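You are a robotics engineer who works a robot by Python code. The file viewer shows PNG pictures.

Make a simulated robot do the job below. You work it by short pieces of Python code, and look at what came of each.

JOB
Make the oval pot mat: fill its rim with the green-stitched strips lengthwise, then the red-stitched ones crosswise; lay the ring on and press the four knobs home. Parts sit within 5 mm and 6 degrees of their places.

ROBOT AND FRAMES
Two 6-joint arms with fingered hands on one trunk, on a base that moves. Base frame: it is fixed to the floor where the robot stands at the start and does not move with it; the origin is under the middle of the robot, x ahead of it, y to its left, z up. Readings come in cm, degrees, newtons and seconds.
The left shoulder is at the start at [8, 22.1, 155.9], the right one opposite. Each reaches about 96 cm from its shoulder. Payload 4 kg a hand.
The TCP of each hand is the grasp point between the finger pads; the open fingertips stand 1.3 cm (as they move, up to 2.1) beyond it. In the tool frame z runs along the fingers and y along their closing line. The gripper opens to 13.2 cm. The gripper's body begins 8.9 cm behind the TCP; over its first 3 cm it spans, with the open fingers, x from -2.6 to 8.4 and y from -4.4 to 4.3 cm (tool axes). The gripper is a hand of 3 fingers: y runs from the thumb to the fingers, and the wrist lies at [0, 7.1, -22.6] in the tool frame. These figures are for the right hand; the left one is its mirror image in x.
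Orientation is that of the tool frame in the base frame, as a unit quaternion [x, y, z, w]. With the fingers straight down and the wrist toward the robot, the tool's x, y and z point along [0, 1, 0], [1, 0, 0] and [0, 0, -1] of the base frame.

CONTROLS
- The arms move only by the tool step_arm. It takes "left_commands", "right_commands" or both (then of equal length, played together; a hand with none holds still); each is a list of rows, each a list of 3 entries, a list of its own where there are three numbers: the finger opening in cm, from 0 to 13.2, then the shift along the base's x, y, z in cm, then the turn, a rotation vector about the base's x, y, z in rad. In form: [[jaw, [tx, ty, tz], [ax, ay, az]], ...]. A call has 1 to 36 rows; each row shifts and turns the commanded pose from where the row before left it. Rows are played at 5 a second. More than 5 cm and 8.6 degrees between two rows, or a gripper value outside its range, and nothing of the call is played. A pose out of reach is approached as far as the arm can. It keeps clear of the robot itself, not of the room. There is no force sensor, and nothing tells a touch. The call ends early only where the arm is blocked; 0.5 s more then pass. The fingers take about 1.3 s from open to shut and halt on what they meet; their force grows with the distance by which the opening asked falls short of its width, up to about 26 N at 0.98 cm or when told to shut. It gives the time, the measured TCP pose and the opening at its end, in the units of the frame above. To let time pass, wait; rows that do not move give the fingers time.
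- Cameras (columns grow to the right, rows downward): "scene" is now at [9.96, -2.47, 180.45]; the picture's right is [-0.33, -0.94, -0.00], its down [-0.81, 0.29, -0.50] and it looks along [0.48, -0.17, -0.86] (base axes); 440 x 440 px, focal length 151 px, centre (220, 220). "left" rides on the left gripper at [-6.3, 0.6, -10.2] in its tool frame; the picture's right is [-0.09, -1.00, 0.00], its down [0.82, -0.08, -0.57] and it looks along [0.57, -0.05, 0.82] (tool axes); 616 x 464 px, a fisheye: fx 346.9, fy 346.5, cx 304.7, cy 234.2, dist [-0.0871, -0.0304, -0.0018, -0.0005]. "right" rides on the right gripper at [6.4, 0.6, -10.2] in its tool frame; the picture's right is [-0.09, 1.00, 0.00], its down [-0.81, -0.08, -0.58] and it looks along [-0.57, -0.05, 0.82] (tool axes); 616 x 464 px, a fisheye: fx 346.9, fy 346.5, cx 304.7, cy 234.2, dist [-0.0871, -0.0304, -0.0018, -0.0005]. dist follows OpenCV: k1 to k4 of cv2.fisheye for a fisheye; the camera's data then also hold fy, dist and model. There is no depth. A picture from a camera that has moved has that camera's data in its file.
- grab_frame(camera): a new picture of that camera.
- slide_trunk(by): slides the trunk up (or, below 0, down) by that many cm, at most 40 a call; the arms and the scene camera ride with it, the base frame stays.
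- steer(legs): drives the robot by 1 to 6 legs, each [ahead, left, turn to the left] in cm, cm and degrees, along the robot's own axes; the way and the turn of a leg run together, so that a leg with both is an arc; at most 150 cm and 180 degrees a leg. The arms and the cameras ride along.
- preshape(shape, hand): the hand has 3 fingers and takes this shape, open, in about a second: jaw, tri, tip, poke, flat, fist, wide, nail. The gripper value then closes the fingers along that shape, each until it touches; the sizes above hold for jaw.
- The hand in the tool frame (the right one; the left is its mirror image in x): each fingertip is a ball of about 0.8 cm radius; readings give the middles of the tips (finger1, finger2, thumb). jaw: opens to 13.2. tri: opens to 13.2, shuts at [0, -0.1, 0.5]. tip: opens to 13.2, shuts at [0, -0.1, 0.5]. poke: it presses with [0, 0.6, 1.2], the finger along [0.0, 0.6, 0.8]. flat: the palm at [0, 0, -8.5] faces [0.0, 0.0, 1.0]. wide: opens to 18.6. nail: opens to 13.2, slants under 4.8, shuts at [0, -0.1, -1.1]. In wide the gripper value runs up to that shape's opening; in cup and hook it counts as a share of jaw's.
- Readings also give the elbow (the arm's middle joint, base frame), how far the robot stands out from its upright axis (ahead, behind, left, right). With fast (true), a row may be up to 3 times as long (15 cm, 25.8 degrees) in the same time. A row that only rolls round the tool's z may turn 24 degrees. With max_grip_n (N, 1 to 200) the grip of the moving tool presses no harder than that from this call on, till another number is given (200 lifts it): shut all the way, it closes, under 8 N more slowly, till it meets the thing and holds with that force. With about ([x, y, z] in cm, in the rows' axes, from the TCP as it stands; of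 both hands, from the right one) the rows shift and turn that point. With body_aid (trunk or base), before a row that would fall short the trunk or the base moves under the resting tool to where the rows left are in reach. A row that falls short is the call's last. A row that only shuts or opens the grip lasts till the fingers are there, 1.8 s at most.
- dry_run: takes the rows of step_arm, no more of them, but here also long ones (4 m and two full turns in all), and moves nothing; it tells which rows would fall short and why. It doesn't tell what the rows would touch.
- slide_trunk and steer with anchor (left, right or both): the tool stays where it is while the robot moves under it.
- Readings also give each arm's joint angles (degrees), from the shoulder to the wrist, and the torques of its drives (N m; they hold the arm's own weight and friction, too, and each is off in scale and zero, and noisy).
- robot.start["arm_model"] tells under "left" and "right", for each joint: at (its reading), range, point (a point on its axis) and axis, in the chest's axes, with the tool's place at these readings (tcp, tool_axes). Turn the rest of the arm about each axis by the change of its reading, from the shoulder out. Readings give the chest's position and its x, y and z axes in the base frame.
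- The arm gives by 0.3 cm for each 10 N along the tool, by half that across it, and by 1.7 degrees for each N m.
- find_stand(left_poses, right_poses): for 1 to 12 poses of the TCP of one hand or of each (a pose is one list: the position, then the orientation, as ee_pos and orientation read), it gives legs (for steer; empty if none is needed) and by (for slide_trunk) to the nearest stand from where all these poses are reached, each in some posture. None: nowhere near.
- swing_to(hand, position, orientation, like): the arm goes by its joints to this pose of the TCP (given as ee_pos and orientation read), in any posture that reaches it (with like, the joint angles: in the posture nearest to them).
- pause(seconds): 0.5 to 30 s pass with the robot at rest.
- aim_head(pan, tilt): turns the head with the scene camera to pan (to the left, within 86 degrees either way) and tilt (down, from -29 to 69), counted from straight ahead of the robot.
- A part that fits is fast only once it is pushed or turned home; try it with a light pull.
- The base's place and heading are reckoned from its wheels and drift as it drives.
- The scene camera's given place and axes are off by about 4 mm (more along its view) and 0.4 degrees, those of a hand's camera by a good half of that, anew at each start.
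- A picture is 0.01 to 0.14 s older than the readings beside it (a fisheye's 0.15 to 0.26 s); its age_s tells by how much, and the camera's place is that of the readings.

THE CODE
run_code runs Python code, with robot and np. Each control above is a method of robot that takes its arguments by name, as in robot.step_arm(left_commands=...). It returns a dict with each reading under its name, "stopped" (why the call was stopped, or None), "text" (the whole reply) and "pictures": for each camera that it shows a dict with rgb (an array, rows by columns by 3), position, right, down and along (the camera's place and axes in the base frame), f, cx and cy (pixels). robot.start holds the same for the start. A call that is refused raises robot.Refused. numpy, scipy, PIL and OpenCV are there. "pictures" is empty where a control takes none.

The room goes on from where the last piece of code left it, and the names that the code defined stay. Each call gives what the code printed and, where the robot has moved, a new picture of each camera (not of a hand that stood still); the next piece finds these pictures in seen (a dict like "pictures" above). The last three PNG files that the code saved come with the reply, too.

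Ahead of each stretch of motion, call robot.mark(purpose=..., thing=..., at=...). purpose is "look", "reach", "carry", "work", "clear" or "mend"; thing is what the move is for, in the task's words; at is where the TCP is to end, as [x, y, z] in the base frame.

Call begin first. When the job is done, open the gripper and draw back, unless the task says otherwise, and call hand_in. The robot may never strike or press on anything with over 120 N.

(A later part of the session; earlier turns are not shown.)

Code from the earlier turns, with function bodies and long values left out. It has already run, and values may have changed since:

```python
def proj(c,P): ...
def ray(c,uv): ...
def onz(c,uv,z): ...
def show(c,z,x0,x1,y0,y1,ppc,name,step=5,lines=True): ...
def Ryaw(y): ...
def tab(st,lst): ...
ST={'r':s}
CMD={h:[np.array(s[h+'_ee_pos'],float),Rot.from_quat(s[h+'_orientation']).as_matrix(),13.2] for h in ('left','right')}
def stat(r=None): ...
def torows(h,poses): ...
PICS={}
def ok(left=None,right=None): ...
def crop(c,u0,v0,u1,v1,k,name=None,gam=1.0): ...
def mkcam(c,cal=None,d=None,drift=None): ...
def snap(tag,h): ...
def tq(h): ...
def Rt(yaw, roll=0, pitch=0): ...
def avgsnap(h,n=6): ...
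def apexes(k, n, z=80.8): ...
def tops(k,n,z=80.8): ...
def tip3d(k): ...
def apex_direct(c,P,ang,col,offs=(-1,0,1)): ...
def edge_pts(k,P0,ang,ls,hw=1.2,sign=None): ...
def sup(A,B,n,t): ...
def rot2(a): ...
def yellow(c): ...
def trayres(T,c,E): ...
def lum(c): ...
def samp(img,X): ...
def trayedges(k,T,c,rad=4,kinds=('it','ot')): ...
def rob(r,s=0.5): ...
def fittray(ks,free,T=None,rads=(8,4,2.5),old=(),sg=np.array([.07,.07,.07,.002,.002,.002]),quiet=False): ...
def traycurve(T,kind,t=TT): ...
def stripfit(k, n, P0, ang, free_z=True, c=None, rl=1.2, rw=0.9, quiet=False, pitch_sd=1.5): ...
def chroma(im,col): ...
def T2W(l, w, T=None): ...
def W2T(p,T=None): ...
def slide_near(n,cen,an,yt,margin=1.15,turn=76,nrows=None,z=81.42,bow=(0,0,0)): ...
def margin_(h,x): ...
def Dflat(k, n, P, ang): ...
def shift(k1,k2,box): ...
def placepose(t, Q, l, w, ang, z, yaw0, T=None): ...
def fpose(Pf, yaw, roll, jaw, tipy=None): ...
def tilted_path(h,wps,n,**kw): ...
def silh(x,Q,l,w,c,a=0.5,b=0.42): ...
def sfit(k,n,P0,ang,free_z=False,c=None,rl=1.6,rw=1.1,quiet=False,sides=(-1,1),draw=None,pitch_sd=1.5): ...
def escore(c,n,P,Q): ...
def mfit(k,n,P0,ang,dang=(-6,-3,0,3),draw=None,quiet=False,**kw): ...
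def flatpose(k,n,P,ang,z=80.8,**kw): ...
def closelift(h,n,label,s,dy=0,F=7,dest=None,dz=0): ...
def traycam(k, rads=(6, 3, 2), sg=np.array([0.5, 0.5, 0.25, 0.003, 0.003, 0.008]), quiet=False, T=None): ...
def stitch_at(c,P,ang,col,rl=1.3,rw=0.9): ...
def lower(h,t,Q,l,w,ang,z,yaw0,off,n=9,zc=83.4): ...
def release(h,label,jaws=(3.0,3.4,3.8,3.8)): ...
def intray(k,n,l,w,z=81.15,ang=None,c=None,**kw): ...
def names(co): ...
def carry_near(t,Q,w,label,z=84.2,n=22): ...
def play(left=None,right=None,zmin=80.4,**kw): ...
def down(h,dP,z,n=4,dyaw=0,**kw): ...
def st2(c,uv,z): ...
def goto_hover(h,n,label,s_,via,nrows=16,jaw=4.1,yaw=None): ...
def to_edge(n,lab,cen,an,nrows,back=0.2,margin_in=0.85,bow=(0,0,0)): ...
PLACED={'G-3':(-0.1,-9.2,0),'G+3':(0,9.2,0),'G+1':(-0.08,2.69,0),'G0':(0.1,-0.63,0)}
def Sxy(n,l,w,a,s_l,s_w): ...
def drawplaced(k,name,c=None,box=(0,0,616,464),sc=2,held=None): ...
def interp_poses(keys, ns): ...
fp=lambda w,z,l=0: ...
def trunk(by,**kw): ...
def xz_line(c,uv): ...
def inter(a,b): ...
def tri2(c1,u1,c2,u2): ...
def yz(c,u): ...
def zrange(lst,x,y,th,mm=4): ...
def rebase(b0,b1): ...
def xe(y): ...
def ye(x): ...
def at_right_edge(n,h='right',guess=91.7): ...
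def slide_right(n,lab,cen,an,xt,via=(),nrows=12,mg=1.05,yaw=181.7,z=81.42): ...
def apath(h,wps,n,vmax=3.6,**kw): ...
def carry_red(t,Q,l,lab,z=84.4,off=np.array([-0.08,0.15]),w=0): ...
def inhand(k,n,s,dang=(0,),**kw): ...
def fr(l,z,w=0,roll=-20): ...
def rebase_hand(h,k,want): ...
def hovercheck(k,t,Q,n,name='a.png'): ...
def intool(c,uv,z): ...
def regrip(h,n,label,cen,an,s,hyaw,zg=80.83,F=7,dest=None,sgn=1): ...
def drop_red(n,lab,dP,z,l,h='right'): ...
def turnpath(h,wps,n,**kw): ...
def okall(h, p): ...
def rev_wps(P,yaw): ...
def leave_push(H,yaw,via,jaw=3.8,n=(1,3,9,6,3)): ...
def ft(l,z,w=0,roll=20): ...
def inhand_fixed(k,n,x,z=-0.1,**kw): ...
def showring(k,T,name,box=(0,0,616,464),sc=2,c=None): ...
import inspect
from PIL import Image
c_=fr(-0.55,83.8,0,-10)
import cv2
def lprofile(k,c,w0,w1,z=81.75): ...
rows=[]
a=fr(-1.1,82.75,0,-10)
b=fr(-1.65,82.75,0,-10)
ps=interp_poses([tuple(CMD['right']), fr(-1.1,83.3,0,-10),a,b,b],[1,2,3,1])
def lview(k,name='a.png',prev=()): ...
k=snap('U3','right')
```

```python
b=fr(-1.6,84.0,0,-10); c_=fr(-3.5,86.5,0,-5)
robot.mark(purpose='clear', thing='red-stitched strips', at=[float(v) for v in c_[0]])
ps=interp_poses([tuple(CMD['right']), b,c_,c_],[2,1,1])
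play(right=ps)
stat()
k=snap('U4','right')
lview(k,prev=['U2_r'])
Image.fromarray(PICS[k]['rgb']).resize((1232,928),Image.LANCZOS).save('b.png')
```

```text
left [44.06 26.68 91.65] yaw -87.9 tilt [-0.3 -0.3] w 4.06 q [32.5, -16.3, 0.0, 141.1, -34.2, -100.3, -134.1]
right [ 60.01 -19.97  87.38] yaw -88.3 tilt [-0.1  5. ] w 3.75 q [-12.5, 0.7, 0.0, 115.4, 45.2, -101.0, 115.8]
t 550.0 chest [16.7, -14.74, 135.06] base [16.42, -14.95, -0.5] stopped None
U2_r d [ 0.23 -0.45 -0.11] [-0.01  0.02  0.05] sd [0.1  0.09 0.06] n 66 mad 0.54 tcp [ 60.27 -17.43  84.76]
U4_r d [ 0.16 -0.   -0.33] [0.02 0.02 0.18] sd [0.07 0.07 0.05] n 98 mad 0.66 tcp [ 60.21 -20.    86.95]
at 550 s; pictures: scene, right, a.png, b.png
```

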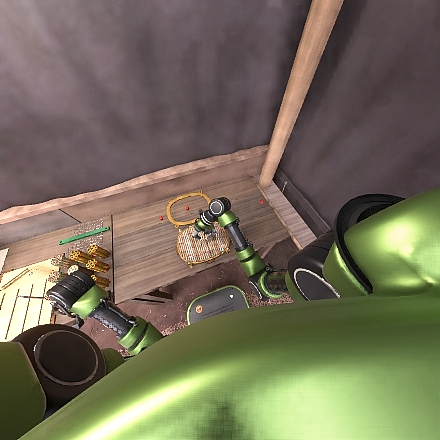

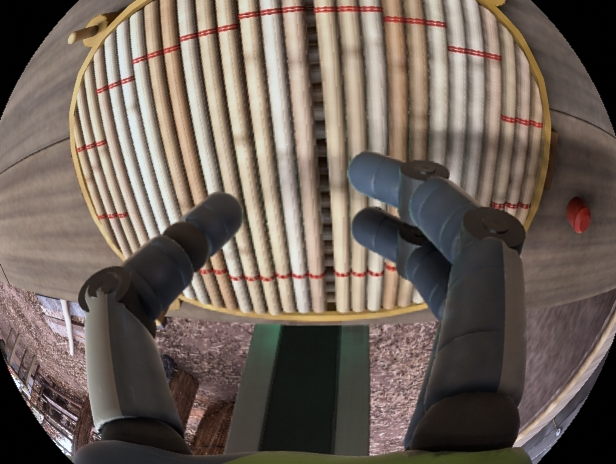

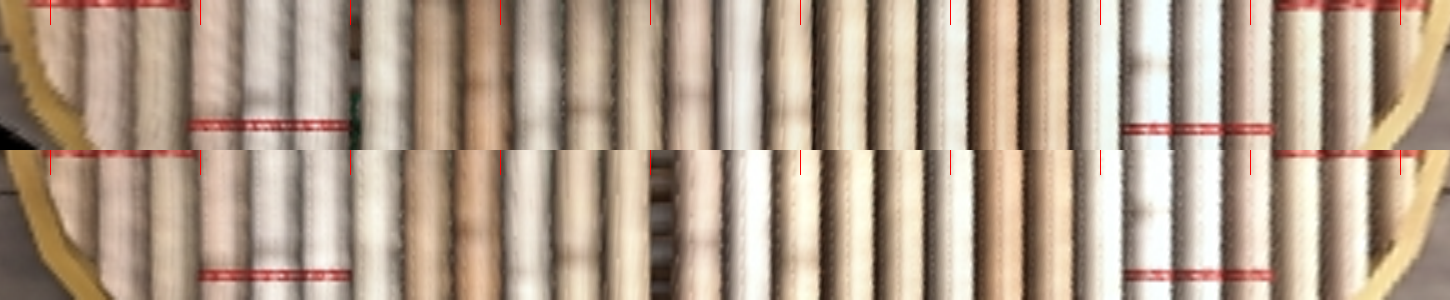

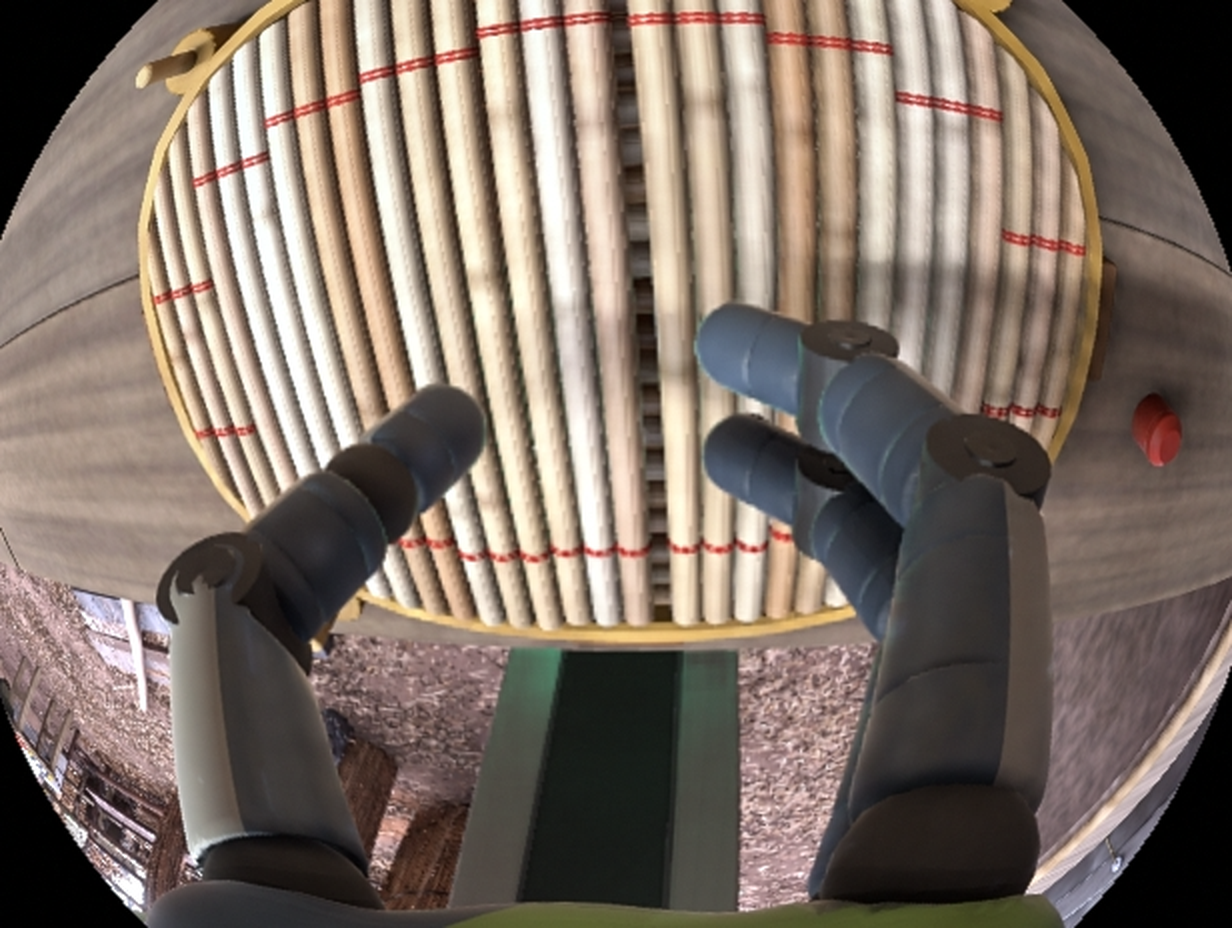

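```python
PLACED.update({'R0':(0.28,0.1,0),'R1b':(-3.25,0.15,0),'R2a':(-6.25,0.1,0),'R3a':(-9.25,-0.07,0),'R4b':(-12.25,-0.06,0)})
for k in ['J1_r','N1_r']:
    c=PICS[k]; print(k, np.round(c['position'],1), np.round(c['along'],2), c.keys())
a=np.hstack([PICS['J1_r']['rgb'],PICS['N1_r']['rgb']])
Image.fromarray(a).resize((1848,696),Image.LANCZOS).save('a.png')
print(list(PICS.keys()))
```

```text
J1_r [ 66.6 -54.3 114.2] [ 0.04  0.57 -0.82] dict_keys(['position', 'right', 'down', 'along', 'f', 'cx', 'cy', 'fy', 'dist', 'model', 'age_s', 'rgb', 'tcp', 'R', 'tips', 'width', 'cam', 'tp', 'a', 'Lm'])
N1_r [ 88.3 -36.9  94.6] [-0.57  0.04 -0.82] dict_keys(['position', 'right', 'down', 'along', 'f', 'cx', 'cy', 'fy', 'dist', 'model', 'age_s', 'rgb', 'tcp', 'R', 'tips', 'width', 'cam', 'tp'])
['a_l', 'a_r', 'b_l', 'b_r', 'c_l', 'c_r', 'c_s', 's_l', 's_r', 'd_l', 'd_r', 'e_l', 'f_l', 'g_l', 'h_l', 'i_l', 'j_l', 'k_l', 'l0_l', 'l_l', 'm_l', 'n0_l', 'n1_l', 'n2_l', 'o0_l', 'o1_l', 'o2_l', 'o3_l', 'p0_l', 'p1_l', 'p2_l', 'q0_l', 'q1_l', 'q2_l', 'r0_l', 'r1_l', 'r2_l', 'r2_r', 't0_l', 't1_l', 't2_l', 't3_l', 'u_l', 'u_r', 'v_l', 'w_l', 'x1_l', 'x2_l', 'y_l', 'z1_l', 'z2_l', 'z3_l', 'z4_l', 'A1_l', 'A2_l', 'A3_l', 'tmp_l', 'tmp2_l', 'B1_l', 'B0_l', 'B1_r', 'B2_l', 'B3_l', 'B4_l', 'tmp1_l', 'C1_l', 'C2_l', 'D1_l', 'D2_l', 'D3_l', 'D4_l', 'D5_l', 'D6_l', 'E1_l', 'E2_l', 'E3_l', 'E4_l', 'E5_l', 'hov_l', 'F1_l', 'edge_l', 'held_l', 'F2_l', 'F3_l', 'F4_l', 'G1_l', 'W1_r', 'W1_l', 'H2_l', 'H3_l', 'H4_l', 'H5_l', 'H6_l', 'W2_r', 'J1_r', 'J1_l', 'J2_r', 'edge_r', 'tmp_r', 'tmp1_r', 'tmp2_r', 'held_r', 'J3_r', 'J4_r', 'K1_r', 'hov_r', 'K3_r', 'K4_r', 'L1_r', 'put_r', 'M1_r', 'N1_r', 'N2_r', 'O1_r', 'O3_r', 'P1_r', 'Q1_r', 'S1_r', 'S3_r', 'S3_l', 'T1_r', 'Q0_r', 'U1_r', 'U2_r', 'U3_r', 'U4_r']
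at 550 s; pictures: a.png
```

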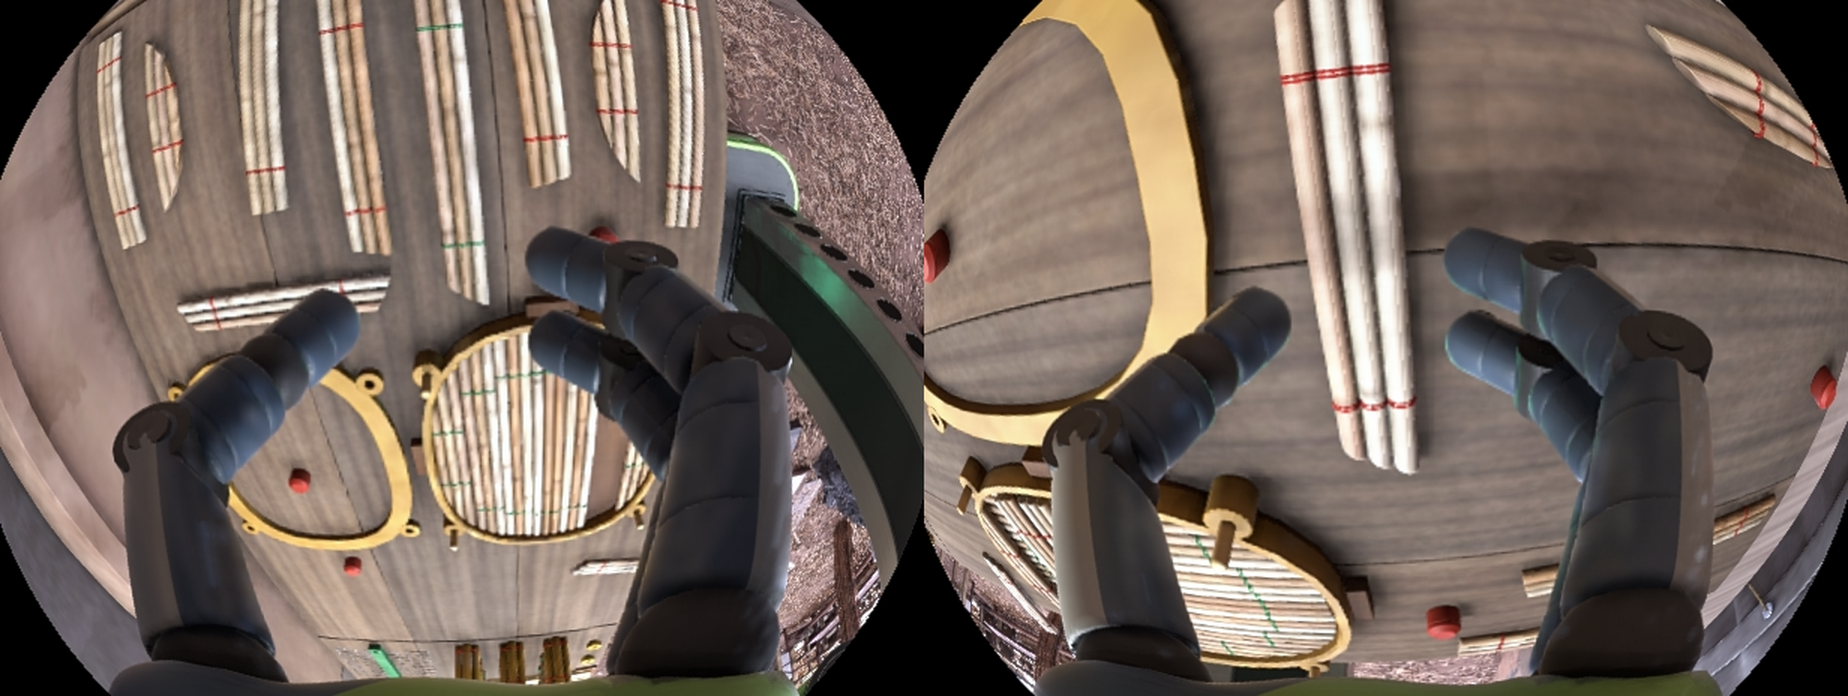

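```python
tab((16.62,-14.74,135.0,-0.3),[('left',(85.1,-17.4,81),181.3),('left',(83,-11,95),181.3),('left',(60.1,-19.55,86),181.5),('left',(60.1,-19.55,82.5),181.5),
   ('left',(83.3,1.1,81.4),181.5),('left',(85,-15.9,81.4),181.5),('left',(69.85,-8.9,85),181.5),('left',(49.95,-9.45,85),181.5),('left',(49.95,-9.45,85),225),('left',(69.85,-8.9,85),225),
   ('right',(56.8,-39.5,81.4),271.5),('right',(73.75,-62.75,81.4),271.5),('right',(73.75,-62.75,81.4),240),('right',(70.4,-29.7,85),271.5),('right',(70.4,-29.7,85),240),('right',(50.4,-30.15,85),271.5),('right',(50.4,-30.15,85),240)])
```

```text
(16.62, -14.74, 135.0, -0.3)
   left (85.1, -17.4, 81) 181.3 [ -25   36   55  -20  -56 -148] L67.1 m24
   left (83, -11, 95) 181.3 [ -20   31   86  -14  -80 -161] L57.6 m11
   left (60.1, -19.55, 86) 181.5 [ -43    5  110  -27  -84 -140] L47.6 m31
   left (60.1, -19.55, 82.5) 181.5 [ -43    3  105  -27  -79 -137] L49.7 m35
   left (83.3, 1.1, 81.4) 181.5 [  -7   23   77   -6  -60 -170] L60.9 m2
   left (85, -15.9, 81.4) 181.5 [ -23   34   58  -19  -57 -150] L66.3 m22
   left (69.85, -8.9, 85) 181.5 [ -23    8  104  -16  -75 -156] L50.1 m16
   left (49.95, -9.45, 85) 181.5 [ -42  -18  130  -27  -82 -139] L37.3 m17
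   left (49.95, -9.45, 85) 225 [ -46  -10  123  -43 -109 -104] L40.8 m6
   left (69.85, -8.9, 85) 225 [ -27   13   96  -38  -95 -116] L53.5 m20
   right (56.8, -39.5, 81.4) 271.5 [  16   -5  112   42 -115   88] L46.4 m0
   right (73.75, -62.75, 81.4) 271.5 [  33   37   53   35 -112   62] L67.5 m3
   right (73.75, -62.75, 81.4) 240 [ 35  30  66  40 -97  90] L64.3 m18
   right (70.4, -29.7, 85) 271.5 [   0   14   95   42 -106  102] L54.1 m9
   right (70.4, -29.7, 85) 240 [ -1   9 102  33 -88 127] L50.9 m27
   right (50.4, -30.15, 85) 271.5 [   1  -16  128   43 -109  103] L38.2 m6
   right (50.4, -30.15, 85) 240 [ -1 -22 133  34 -88 127] L35.7 m14
at 550 s; pictures: none, as the robot has not moved
```

```python
CMD['left'][0]=np.array([44.06,26.68,91.68])
pl=apath('left',[(np.array([64,11,96.5]),228,4),(np.array([83,-11,95.]),181.3,4)],14,vmax=4.6)
pr=apath('right',[(np.array([58.5,-31,90.5]),256,3.8),(np.array([56.8,-41,90.5]),240,4.2)],8,vmax=4.6)
print(len(pl),len(pr))
pr=pr+[pr[-1]]*(len(pl)-len(pr))
if ok(left=pl,right=pr):
    robot.mark(purpose='reach', thing='ring', at=[83,-11,95])
    play(left=pl,right=pr)
    r=robot.preshape(shape='wide',hand='left'); ST['r']=r
    stat()
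    print(r['left_fingertips'], r['left_width'])
    k=snap('V1','left'); snap('V1','right')
    Image.fromarray(PICS[k]['rgb']).resize((1232,928),Image.LANCZOS).save('a.png')
```

```text
16 8
left [ 82.84 -11.14  94.91] yaw -178.2 tilt [-0.4  0.2] w 18.37 q [-19.9, 30.9, 0.0, 87.4, -14.2, -81.0, -160.7]
right [ 56.68 -41.08  90.49] yaw -120.0 tilt [ 0.2 -0.1] w 4.01 q [19.6, -6.3, 0.0, 129.9, 42.1, -109.0, 119.4]
t 555.3 chest [16.75, -14.9, 135.07] base [16.42, -14.95, -0.5] stopped None
[[-1.19, 9.96, -1.08], [1.17, 9.93, -0.96], [0.0, -10.09, -1.32]] 18.37
at 555 s; pictures: scene, right, left, a.png
```

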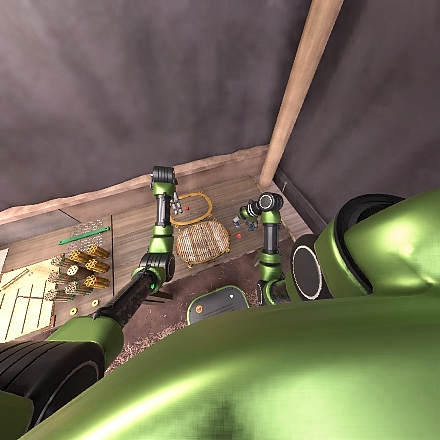

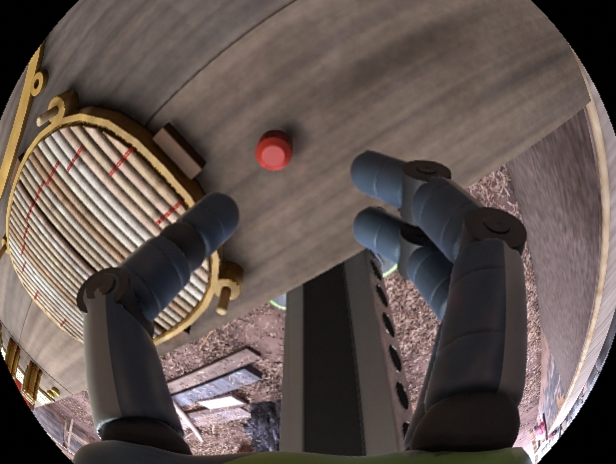

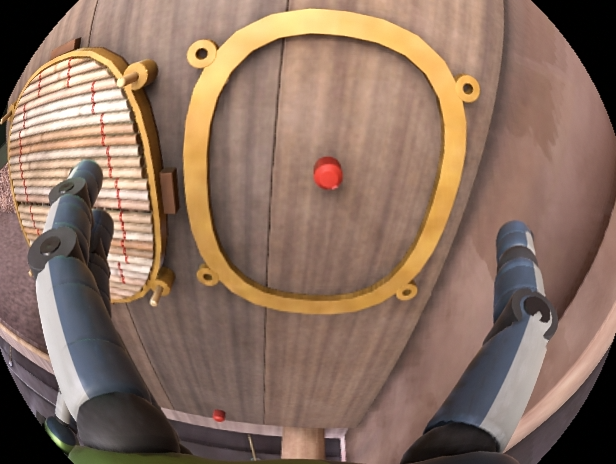

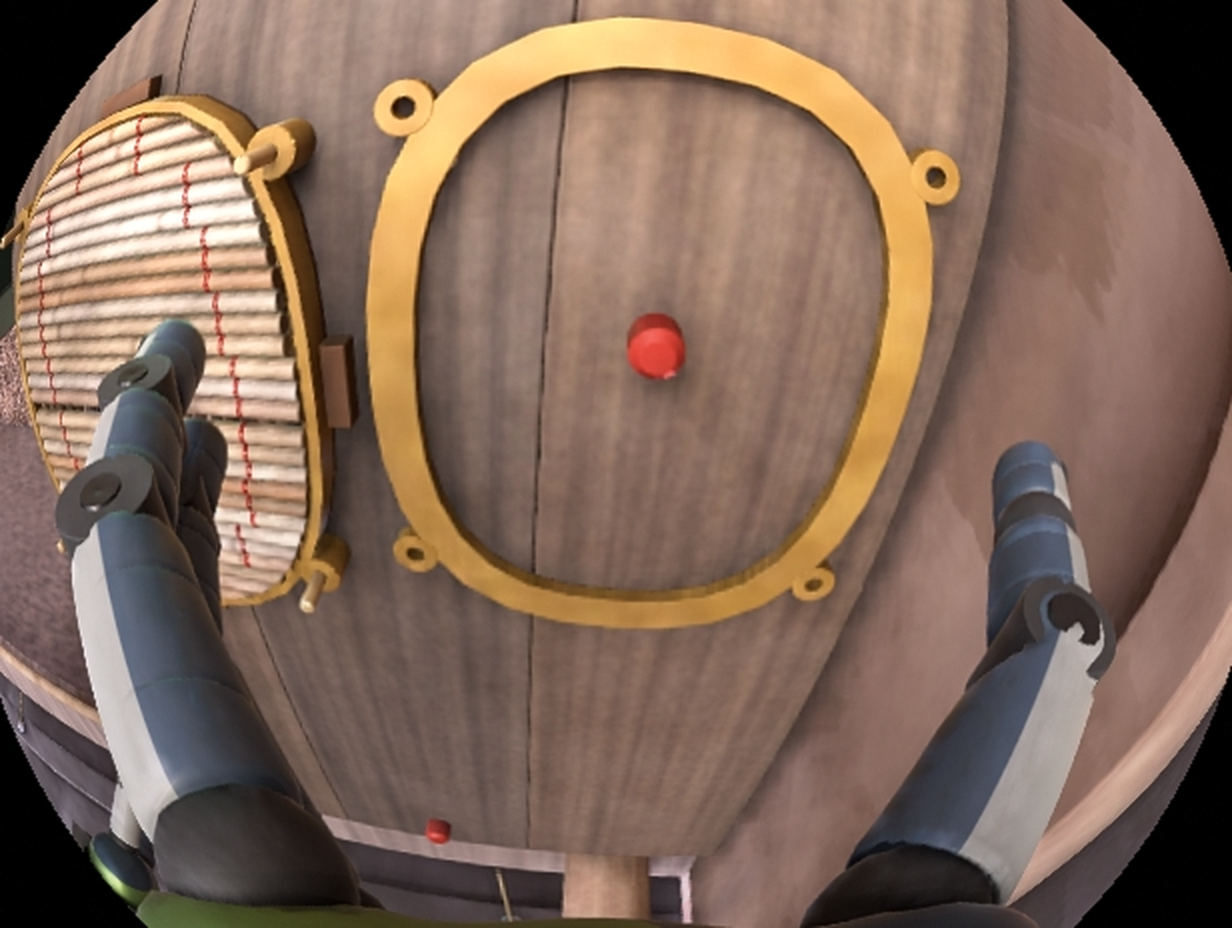

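```python
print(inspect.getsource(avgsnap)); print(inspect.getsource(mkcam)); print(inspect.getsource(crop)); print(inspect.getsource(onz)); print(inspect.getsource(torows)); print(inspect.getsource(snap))
cL=avgsnap('left',8)
print(type(cL), cL.keys() if isinstance(cL,dict) else cL)
```

```text
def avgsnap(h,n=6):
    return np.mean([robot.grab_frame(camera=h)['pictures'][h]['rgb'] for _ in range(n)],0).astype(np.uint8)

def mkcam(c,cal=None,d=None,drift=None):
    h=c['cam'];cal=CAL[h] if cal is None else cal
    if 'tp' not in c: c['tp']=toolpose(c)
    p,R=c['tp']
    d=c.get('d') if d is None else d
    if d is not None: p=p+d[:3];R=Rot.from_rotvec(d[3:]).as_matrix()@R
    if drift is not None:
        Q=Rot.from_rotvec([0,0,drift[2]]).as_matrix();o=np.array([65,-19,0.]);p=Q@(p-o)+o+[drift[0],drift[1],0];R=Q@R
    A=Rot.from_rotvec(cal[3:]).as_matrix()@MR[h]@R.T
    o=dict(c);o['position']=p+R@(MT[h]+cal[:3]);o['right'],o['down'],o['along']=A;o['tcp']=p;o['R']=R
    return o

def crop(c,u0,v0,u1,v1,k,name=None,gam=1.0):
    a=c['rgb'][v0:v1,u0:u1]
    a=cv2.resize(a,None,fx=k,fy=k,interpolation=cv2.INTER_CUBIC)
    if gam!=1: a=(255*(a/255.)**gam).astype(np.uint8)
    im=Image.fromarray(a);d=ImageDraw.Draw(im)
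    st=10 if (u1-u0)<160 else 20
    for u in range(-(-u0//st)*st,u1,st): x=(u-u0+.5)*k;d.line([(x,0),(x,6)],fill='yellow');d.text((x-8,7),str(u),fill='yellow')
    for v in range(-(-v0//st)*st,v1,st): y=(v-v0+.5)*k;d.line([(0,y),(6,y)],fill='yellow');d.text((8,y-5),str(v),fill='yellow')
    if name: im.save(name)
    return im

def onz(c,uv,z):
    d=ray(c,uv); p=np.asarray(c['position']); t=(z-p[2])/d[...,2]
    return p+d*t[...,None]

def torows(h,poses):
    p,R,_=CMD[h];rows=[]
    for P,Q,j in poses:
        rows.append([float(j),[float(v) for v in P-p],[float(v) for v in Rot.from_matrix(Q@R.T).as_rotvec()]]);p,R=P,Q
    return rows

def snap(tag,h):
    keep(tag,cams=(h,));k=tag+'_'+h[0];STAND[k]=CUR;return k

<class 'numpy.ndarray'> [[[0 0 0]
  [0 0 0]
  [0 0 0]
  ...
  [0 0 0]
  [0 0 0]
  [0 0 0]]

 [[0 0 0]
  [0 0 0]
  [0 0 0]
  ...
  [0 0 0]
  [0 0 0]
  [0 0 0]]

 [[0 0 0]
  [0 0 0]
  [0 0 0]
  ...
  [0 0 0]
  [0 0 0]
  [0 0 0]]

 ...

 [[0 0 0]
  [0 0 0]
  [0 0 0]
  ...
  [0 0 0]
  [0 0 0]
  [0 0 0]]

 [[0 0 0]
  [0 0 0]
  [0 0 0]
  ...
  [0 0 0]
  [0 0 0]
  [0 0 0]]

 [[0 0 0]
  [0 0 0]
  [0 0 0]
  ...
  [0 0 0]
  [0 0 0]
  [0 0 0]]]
at 555 s; pictures: none, as the robot has not moved
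```

```python
PICS['V1_l']['rgb']=cL
c=mkcam(PICS['V1_l'])
def sheet(c,boxes,k,name,gam=1.0,ncol=3):
    ims=[np.array(crop(c,*b,k,gam=gam)) for b in boxes]
    H=max(i.shape[0] for i in ims); W=max(i.shape[1] for i in ims)
    nr=-(-len(ims)//ncol)
    out=np.zeros((nr*H,ncol*W,3),np.uint8)
    for n,i in enumerate(ims): out[(n//ncol)*H:(n//ncol)*H+i.shape[0],(n%ncol)*W:(n%ncol)*W+i.shape[1]]=i
    Image.fromarray(out).save(name)
sheet(c,[(178,30,228,80),(443,63,493,113),(183,250,233,300),(382,266,432,316),(110,50,160,100),(135,260,185,310),(285,275,335,325),(303,148,353,198),(410,160,460,210)],10,'a.png')
```

```text
at 555 s; pictures: a.png
```

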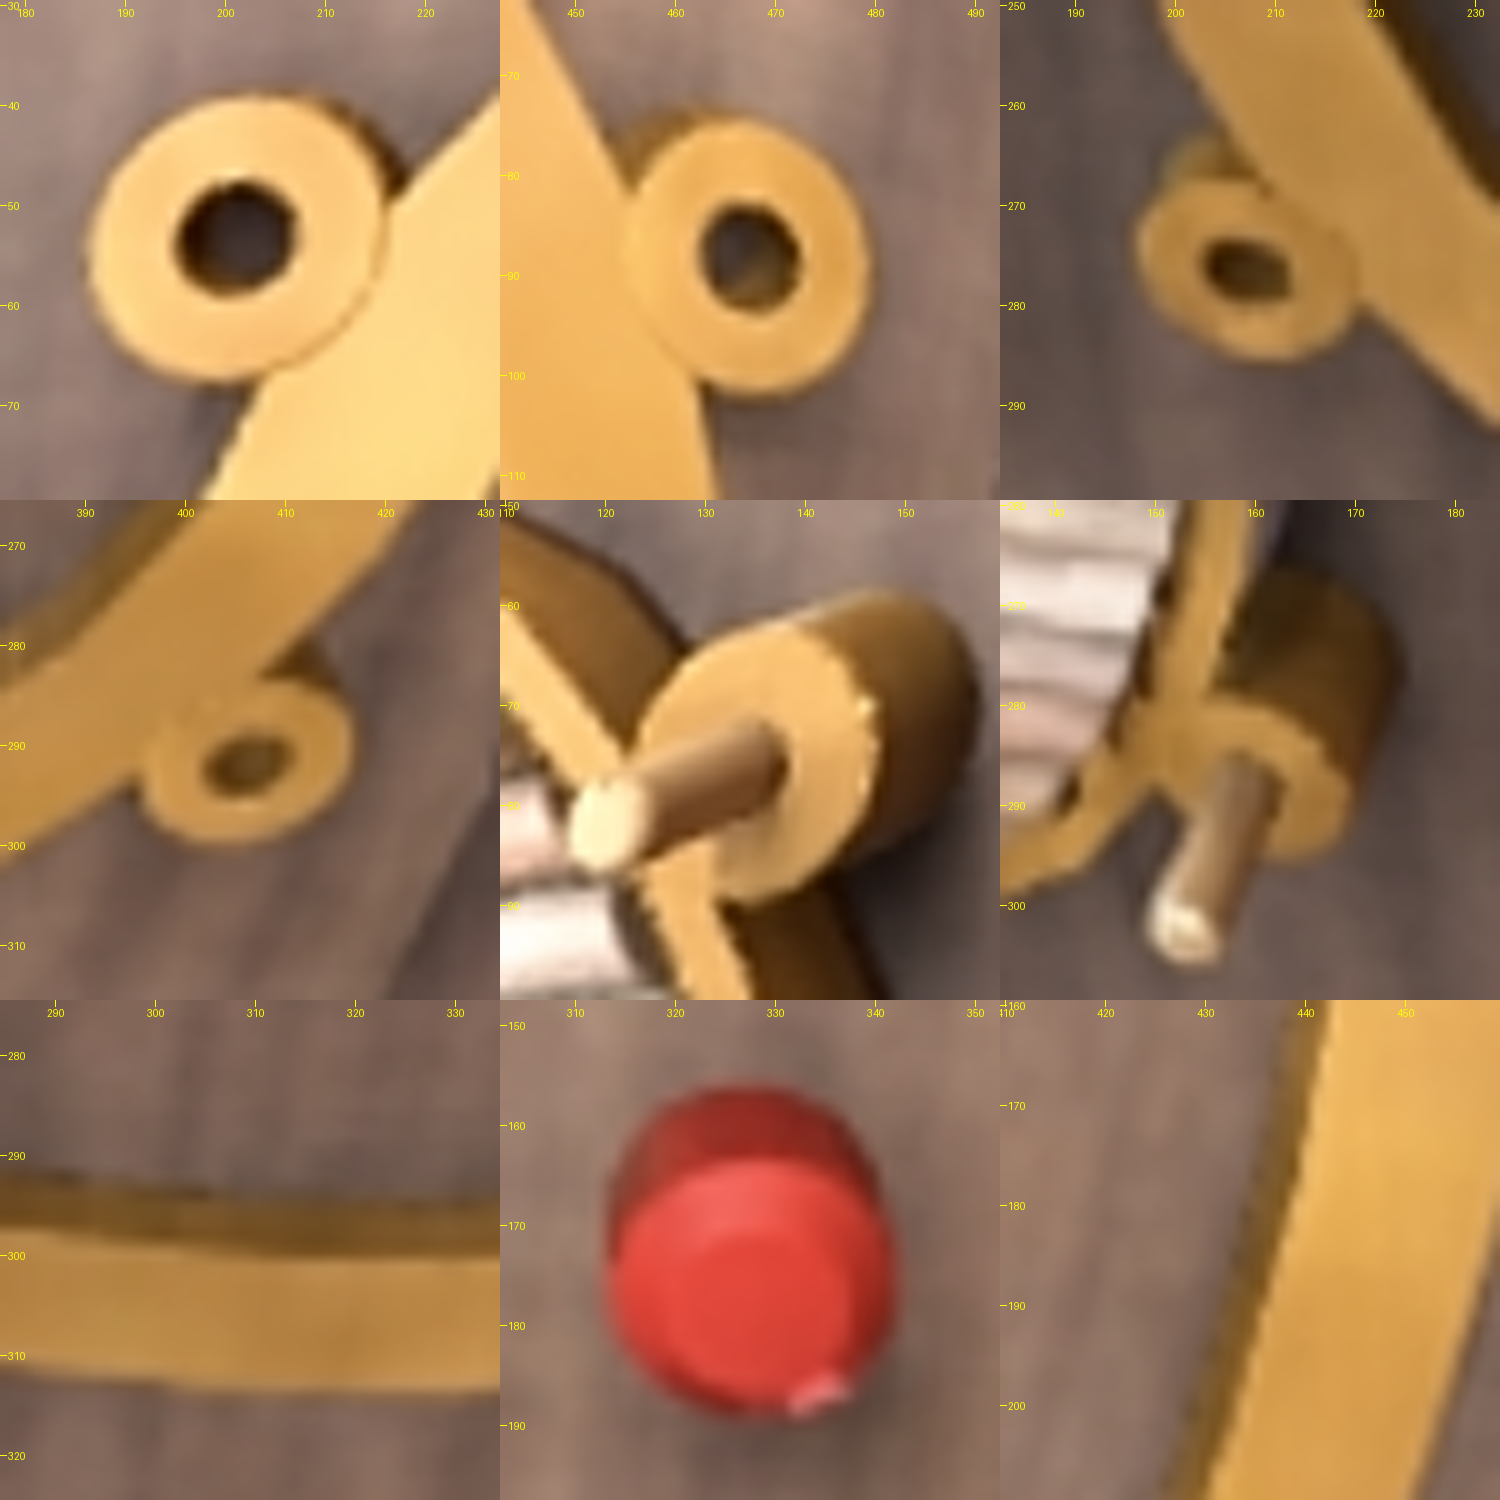

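```python
c=mkcam(PICS['V1_l']); print(c['position'], c['tcp'])
b=onz(c,np.array([320,294.5]),80.0)
for z in (80.6,80.7,80.8,80.9,81.0): print(z, onz(c,np.array([320,300.3]),z).round(2), b.round(2))
b=onz(c,np.array([433.0,185]),80.0)
for z in (80.6,80.7,80.8,80.9,81.0): print(z, onz(c,np.array([437.3,185.8]),z).round(2), b.round(2))
H=np.array([(201.1,53.3),(467.4,88.3),(207.1,276.4),(406.3,292.1)])
Hw=onz(c,H,80.8); print(Hw.round(2), Hw.mean(0))
print([np.linalg.norm(Hw[i]-Hw[j]).round(2) for i,j in ((0,1),(2,3),(0,2),(1,3),(0,3),(1,2))])
print('ang',[np.degrees(np.arctan2(*(Hw[j]-Hw[i])[[1,0]])).round(2) for i,j in ((0,1),(2,3),(2,0),(3,1))])
print('hole d',np.linalg.norm(np.diff(onz(c,np.array([(201.1,47.5),(201.1,59.2)]),80.8),axis=0)), np.linalg.norm(np.diff(onz(c,np.array([(194.9,53.3),(207.4,53.3)]),80.8),axis=0)))
print('ear d',np.linalg.norm(np.diff(onz(c,np.array([(186,54),(216.3,52)]),80.8),axis=0)))
for top,base in (((113.1,81.8),(127.5,76.0)),((152.6,302.3),(159,288))):
    B=onz(c,np.array(base),81.95); print(B.round(2),[onz(c,np.array(top),z).round(2) for z in (84.3,84.5,84.7)])
print('peg d',np.linalg.norm(np.diff(onz(c,np.array([(156-3.9,294.5-1.7),(156+3.9,294.5+1.7)]),83.2),axis=0)))
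print('knob', onz(c,np.array([327.8,176.2]),81.35).round(2), onz(c,np.array([328.2,179.2]),81.65).round(2), np.linalg.norm(np.diff(onz(c,np.array([(313.2,176),(342.3,176)]),81.35),axis=0)))
for uv in [(208,185),(437.3,185.8),(184,185)]: print(onz(c,np.array(uv),80.8).round(2))
show(c,80.8,68,100,-35,0,36,'a.png')
```

```text
[ 82.14538906  -4.8875674  105.07848271] [ 82.7882187  -11.16957649  94.96214281]
80.6 [ 86.68 -29.81  80.6 ] [ 86.65 -29.57  80.  ]
80.7 [ 86.66 -29.71  80.7 ] [ 86.65 -29.57  80.  ]
80.8 [ 86.64 -29.61  80.8 ] [ 86.65 -29.57  80.  ]
80.9 [ 86.62 -29.5   80.9 ] [ 86.65 -29.57  80.  ]
81.0 [ 86.6 -29.4  81. ] [ 86.65 -29.57  80.  ]
80.6 [ 94.5  -15.54  80.6 ] [ 94.37 -15.8   80.  ]
80.7 [ 94.45 -15.5   80.7 ] [ 94.37 -15.8   80.  ]
80.8 [ 94.4  -15.45  80.8 ] [ 94.37 -15.8   80.  ]
80.9 [ 94.35 -15.41  80.9 ] [ 94.37 -15.8   80.  ]
81.0 [ 94.3  -15.36  81.  ] [ 94.37 -15.8   80.  ]
[[ 74.77  -7.05  80.8 ]
 [ 94.77  -6.55  80.8 ]
 [ 75.25 -28.02  80.8 ]
 [ 95.29 -27.57  80.8 ]] [ 85.02069252 -17.29864088  80.8       ]
[np.float64(20.0), np.float64(20.04), np.float64(20.97), np.float64(21.03), np.float64(29.02), np.float64(29.02)]
ang [np.float64(1.44), np.float64(1.28), np.float64(91.31), np.float64(91.42)]
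hole d 0.9520614026293284 0.9759665197207172
ear d 2.3547427167038797
[69.07 -8.36 81.95] [array([69.11, -8.31, 84.3 ]), array([69.23, -8.28, 84.5 ]), array([69.36, -8.25, 84.7 ])]
[ 70.13 -29.54  81.95] [array([ 70.24, -29.23,  84.3 ]), array([ 70.35, -29.  ,  84.5 ]), array([ 70.47, -28.77,  84.7 ])]
peg d 0.8807807885125472
knob [ 85.11 -15.83  81.35] [ 85.15 -15.94  81.65] 2.2080010152712597
[ 75.72 -17.95  80.8 ]
[ 94.4  -15.45  80.8 ]
[ 73.6  -18.14  80.8 ]
at 555 s; pictures: a.png
```

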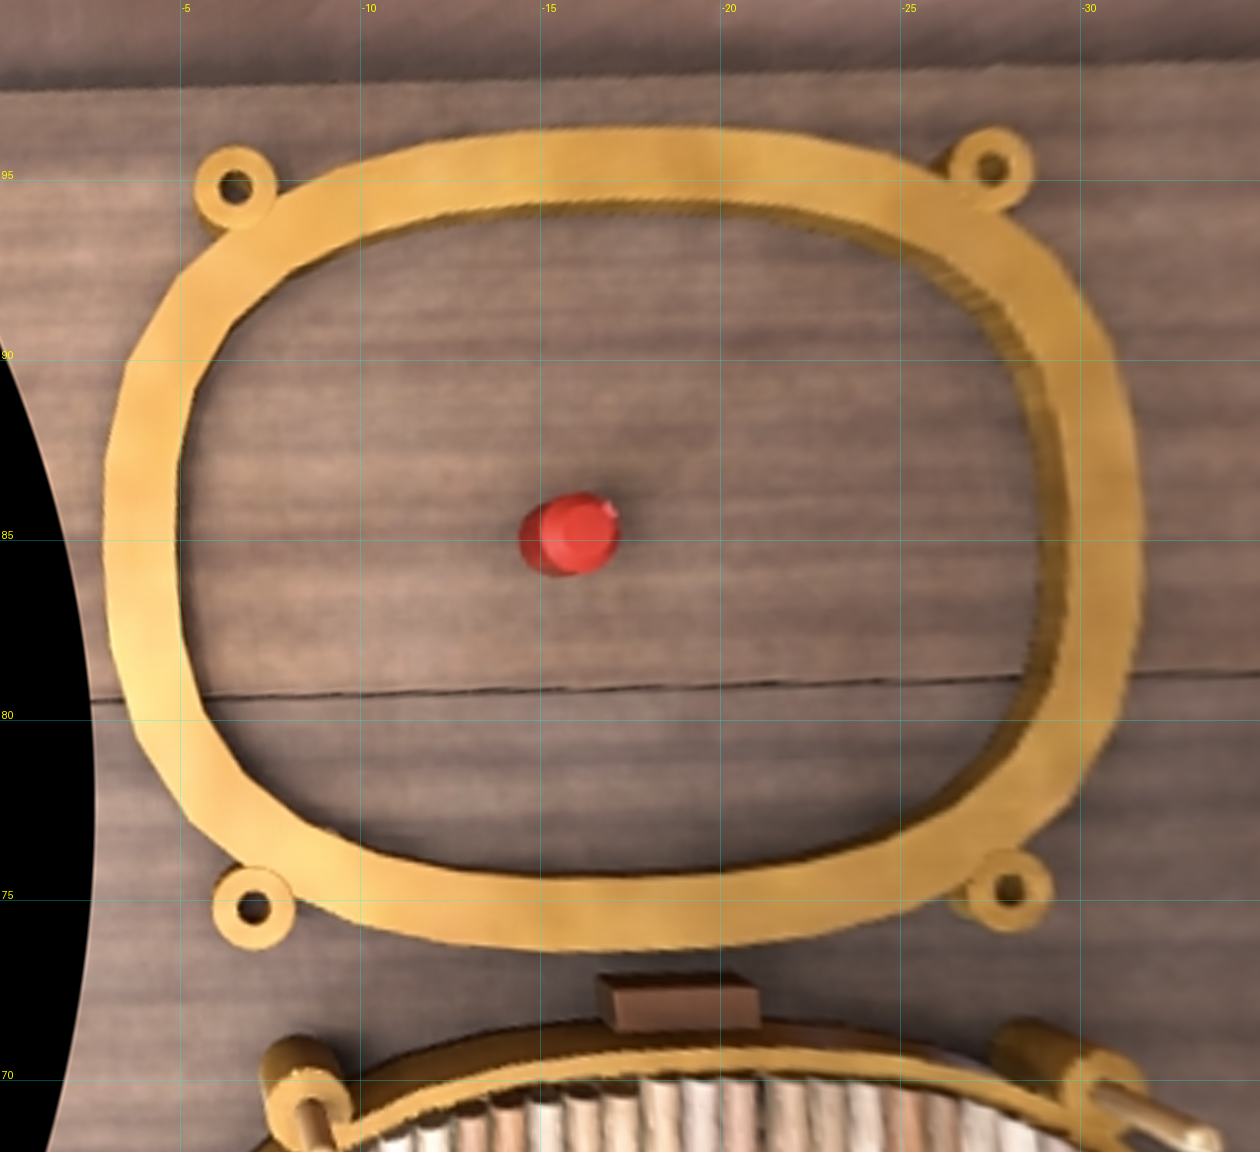

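```python
ims=[]
for k,b in [('Q0_r',(310,285,370,355)),('U1_r',(165,300,225,370)),('U1_r',(75,0,135,70)),('U3_r',(55,0,115,70)),('N1_r',(180,310,240,380)),('V1_r',(200,255,260,325))]:
    ims.append(np.array(crop(PICS[k],*b,8,gam=0.8)))
Image.fromarray(np.vstack([np.hstack(ims[:3]),np.hstack(ims[3:])])).save('a.png')
```

```text
at 555 s; pictures: a.png
```

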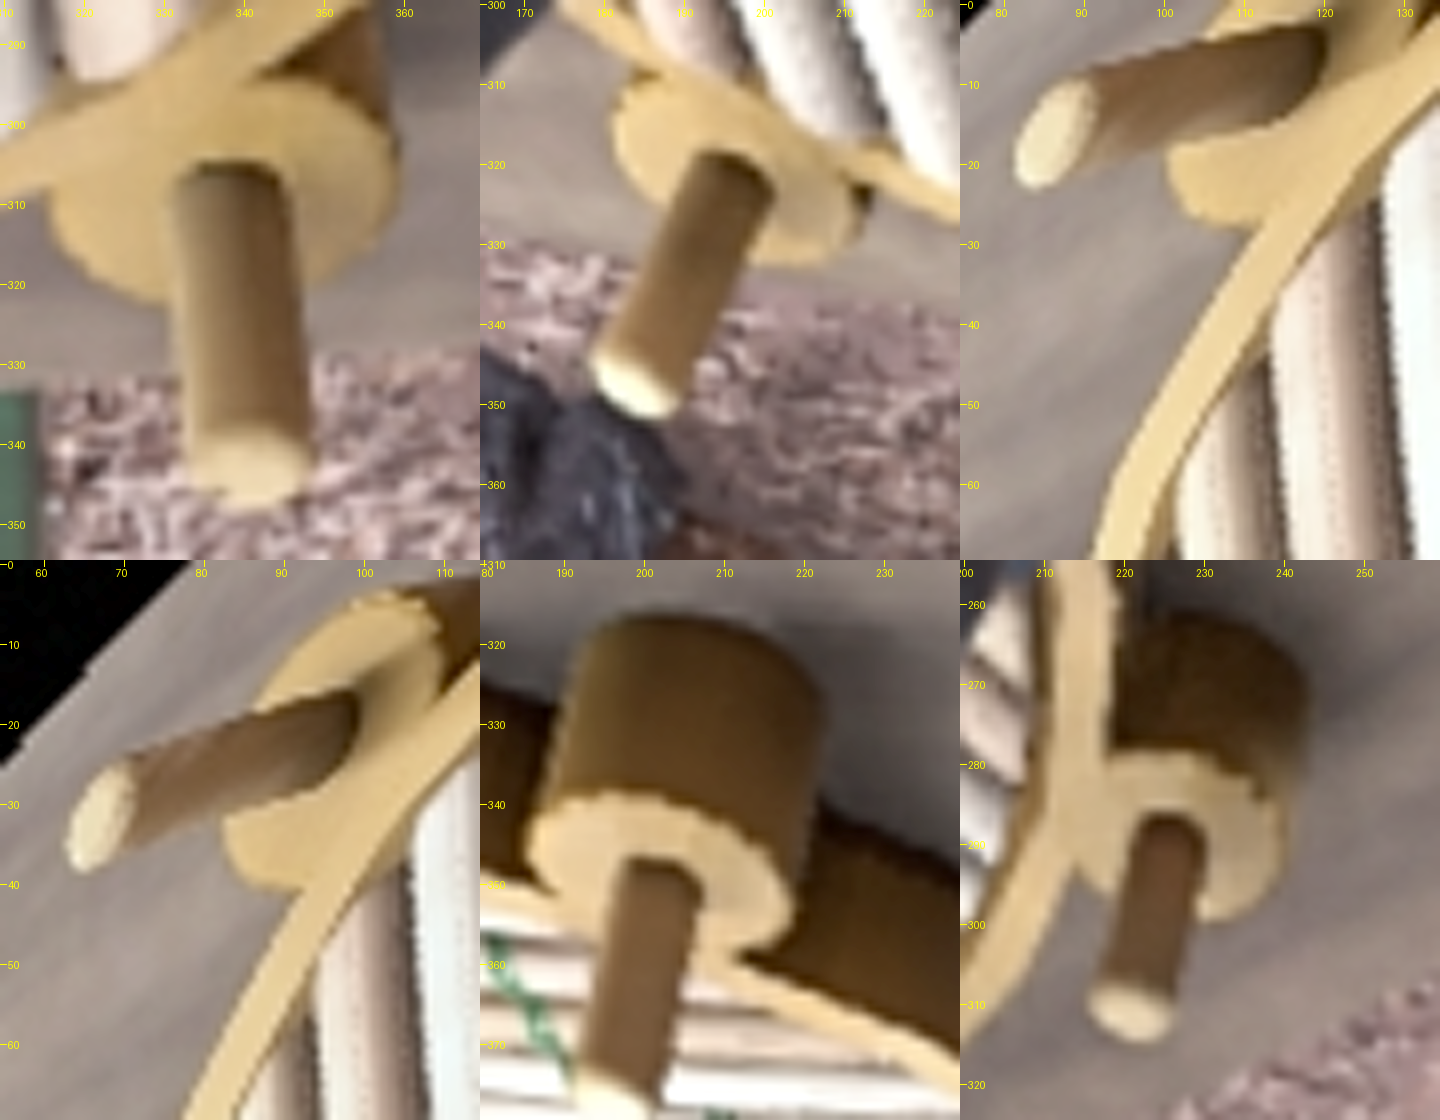

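```python
c=mkcam(PICS['V1_l'])
sheet(c,[(10,140,150,320),(460,200,600,380)],5,'a.png',gam=0.7,ncol=2)
def tool_on_x(c,uv,x):
    d=c['R'].T@ray(c,np.array(uv,float)); p=c['R'].T@(c['position']-c['tcp']); t=(x-p[0])/d[0]; return p+t*d
for nm,uv,x in [('f DIP',(66,187),-2.05),('f PIP',(49,246),-2.15),('t PIP',(536,309),-1.0),('t DIP',(524,254),-0.9)]:
    print(nm, tool_on_x(c,uv,x).round(2))
for t in PICS['V1_l']['tips']: print(t, proj(c,c['tcp']+c['R']@np.array(t)))
cr=mkcam(PICS['V1_r'])
print(PICS['V1_r']['tips'])
for nm,uv,x in [('f DIP',(427,169),2.05),('f PIP',(495,224),2.15),('t PIP',(103,286),1.0)]:
    print(nm, tool_on_x(cr,uv,x).round(2))
```

```text
f DIP [-2.05  7.7  -2.4 ]
f PIP [-2.15  6.14 -5.4 ]
t PIP [-1.   -6.49 -5.25]
t DIP [-0.9  -7.62 -2.52]
[-1.19, 9.96, -1.08] [ 51.01899034 189.69127358]
[1.17, 9.93, -0.96] [ 65.61273015 236.92459481]
[0.0, -10.09, -1.32] [540.59028634 255.7629937 ]
[[1.19, 2.69, 0.6], [-1.2, 2.91, 0.55], [-0.05, -3.02, 0.41]]
f DIP [ 2.05  4.31 -1.29]
f PIP [ 2.15  5.03 -4.57]
t PIP [ 1.   -5.22 -4.48]
at 555 s; pictures: a.png
```

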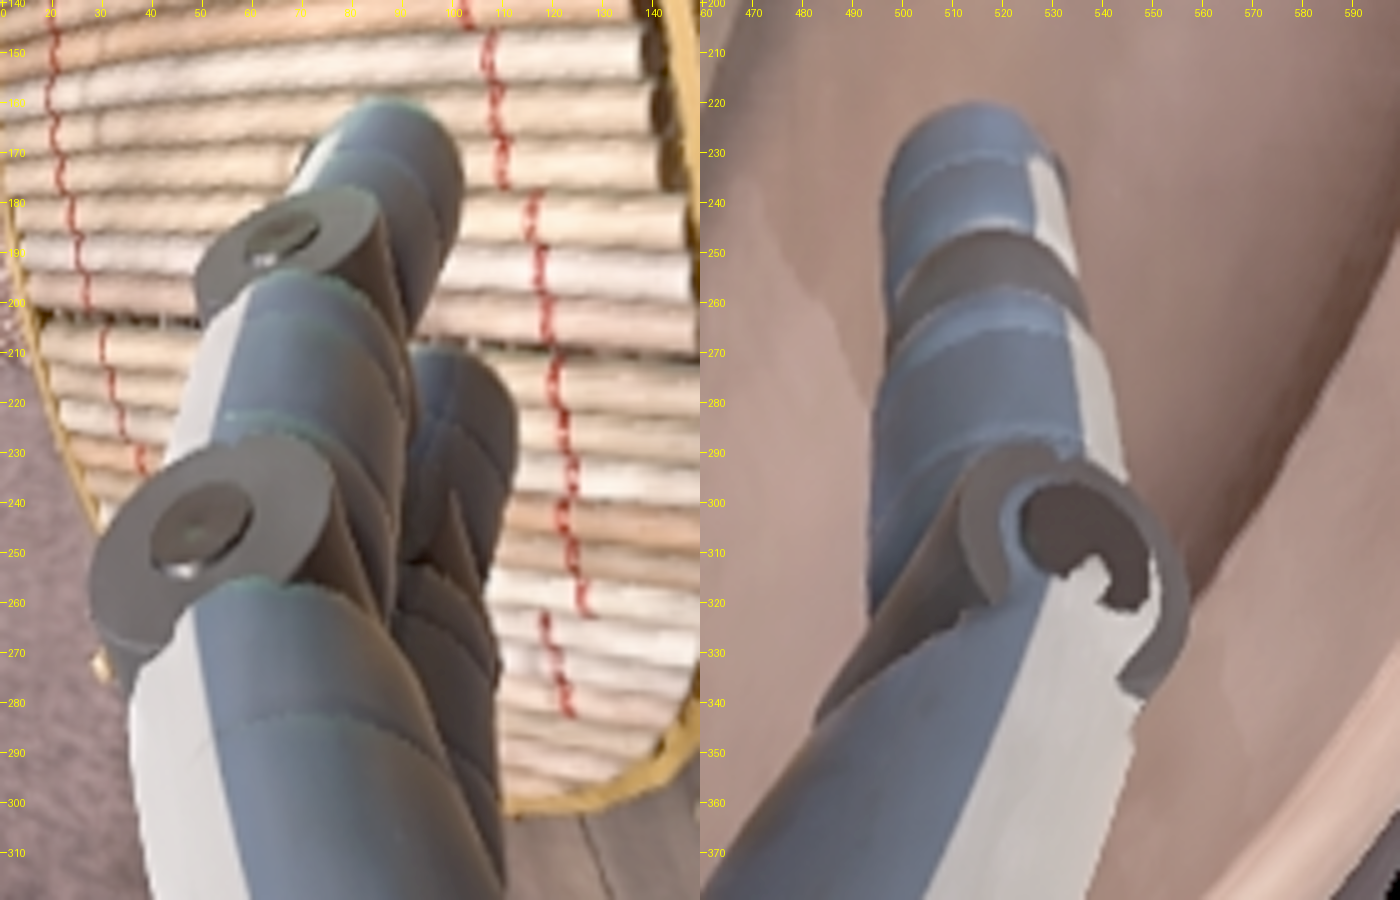

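```python
r=robot.grab_frame(camera='left')
print(r.keys()); print(r['text'])
print(r['pictures']['left']['age_s'])
for nm,uv,x in [('f tip',(86.5,175),-1.19),('f2 tip',(99,222),1.17),('t tip',(514,237),0)]:
    print(nm, tool_on_x(c,uv,x).round(2))
for nm,uv,x in [('f tip',(374,174),1.19),('t tip',(215,216),0)]:
    print(nm, tool_on_x(cr,uv,x).round(2))
d=robot.dry_run(left_commands=[[15.0,[0,0,0],[0,0,0]]]); print(d.keys(), d['text'])
```

```text
dict_keys(['stopped', 'text', 'taken', 'pictures'])
taken
0.224
f tip [-1.19  8.62  0.11]
f2 tip [1.17 8.62 0.31]
t tip [ 0.   -9.07 -0.09]
f tip [1.19 2.94 0.33]
t tip [ 0.   -2.95  0.41]
dict_keys(['stopped', 'text', 'every row is in reach', 'left fingertips at the last pose, as now bent (base frame)', 'pictures']) every row is in reach
left fingertips at the last pose, as now bent (base frame): [[73.0, -10.1, 96.2], [73.1, -12.5, 96.2], [93.1, -10.7, 96.2]]
at 555 s; pictures: scene
```

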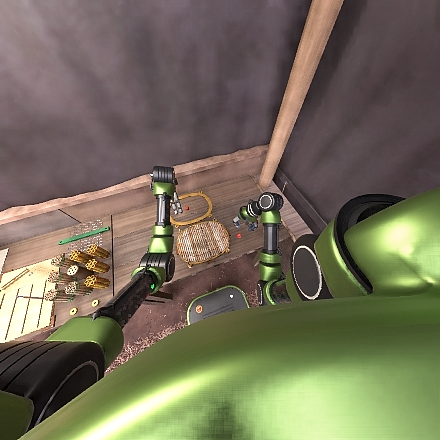

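```python
CMD['left'][2]=18.4
tg=(np.array([85.2,-17.15,83.0]),Ryaw(181.0),14.9)
mid=(np.array([84.9,-16.2,87.5]),Ryaw(181.1),15.2)
ps=interp_poses([tuple(CMD['left']),mid,tg,tg],[3,3,2])
if ok(left=ps):
    robot.mark(purpose='reach', thing='ring', at=[85.1,-17.3,81.0])
    play(left=ps); stat()
    k=snap('V2','left'); c=mkcam(PICS[k]); print(c['tcp'])
    for t in PICS[k]['tips']: print(t, (c['tcp']+c['R']@np.array(t)).round(2), np.round(proj(c,c['tcp']+c['R']@np.array(t)),1))
    Image.fromarray(PICS[k]['rgb']).resize((1232,928),Image.LANCZOS).save('a.png')
    show(c,80.8,70,100,-35,-8,36,'b.png')
```

```text
left [ 85.06 -17.21  82.93] yaw -178.2 tilt [-0.3  0.5] w 13.2 q [-24.6, 34.7, 0.0, 60.6, -19.5, -60.3, -149.1]
right [ 56.68 -41.09  90.48] yaw -120.0 tilt [ 0.2 -0.1] w 4.01 q [19.6, -6.3, 0.0, 129.9, 42.1, -109.0, 119.4]
t 557.8 chest [16.75, -14.93, 135.07] base [16.42, -14.95, -0.5] stopped None
[ 85.01315374 -17.20732557  82.91462179]
[-1.14, 7.39, 0.42] [ 77.59 -16.29  82.55] [113.  172.4]
[1.27, 7.39, 0.51] [ 77.66 -18.7   82.44] [123.4 223.2]
[0.03, -7.48, 0.38] [ 92.49 -17.01  82.49] [482.9 228.2]
at 558 s; pictures: scene, left, a.png, b.png
```

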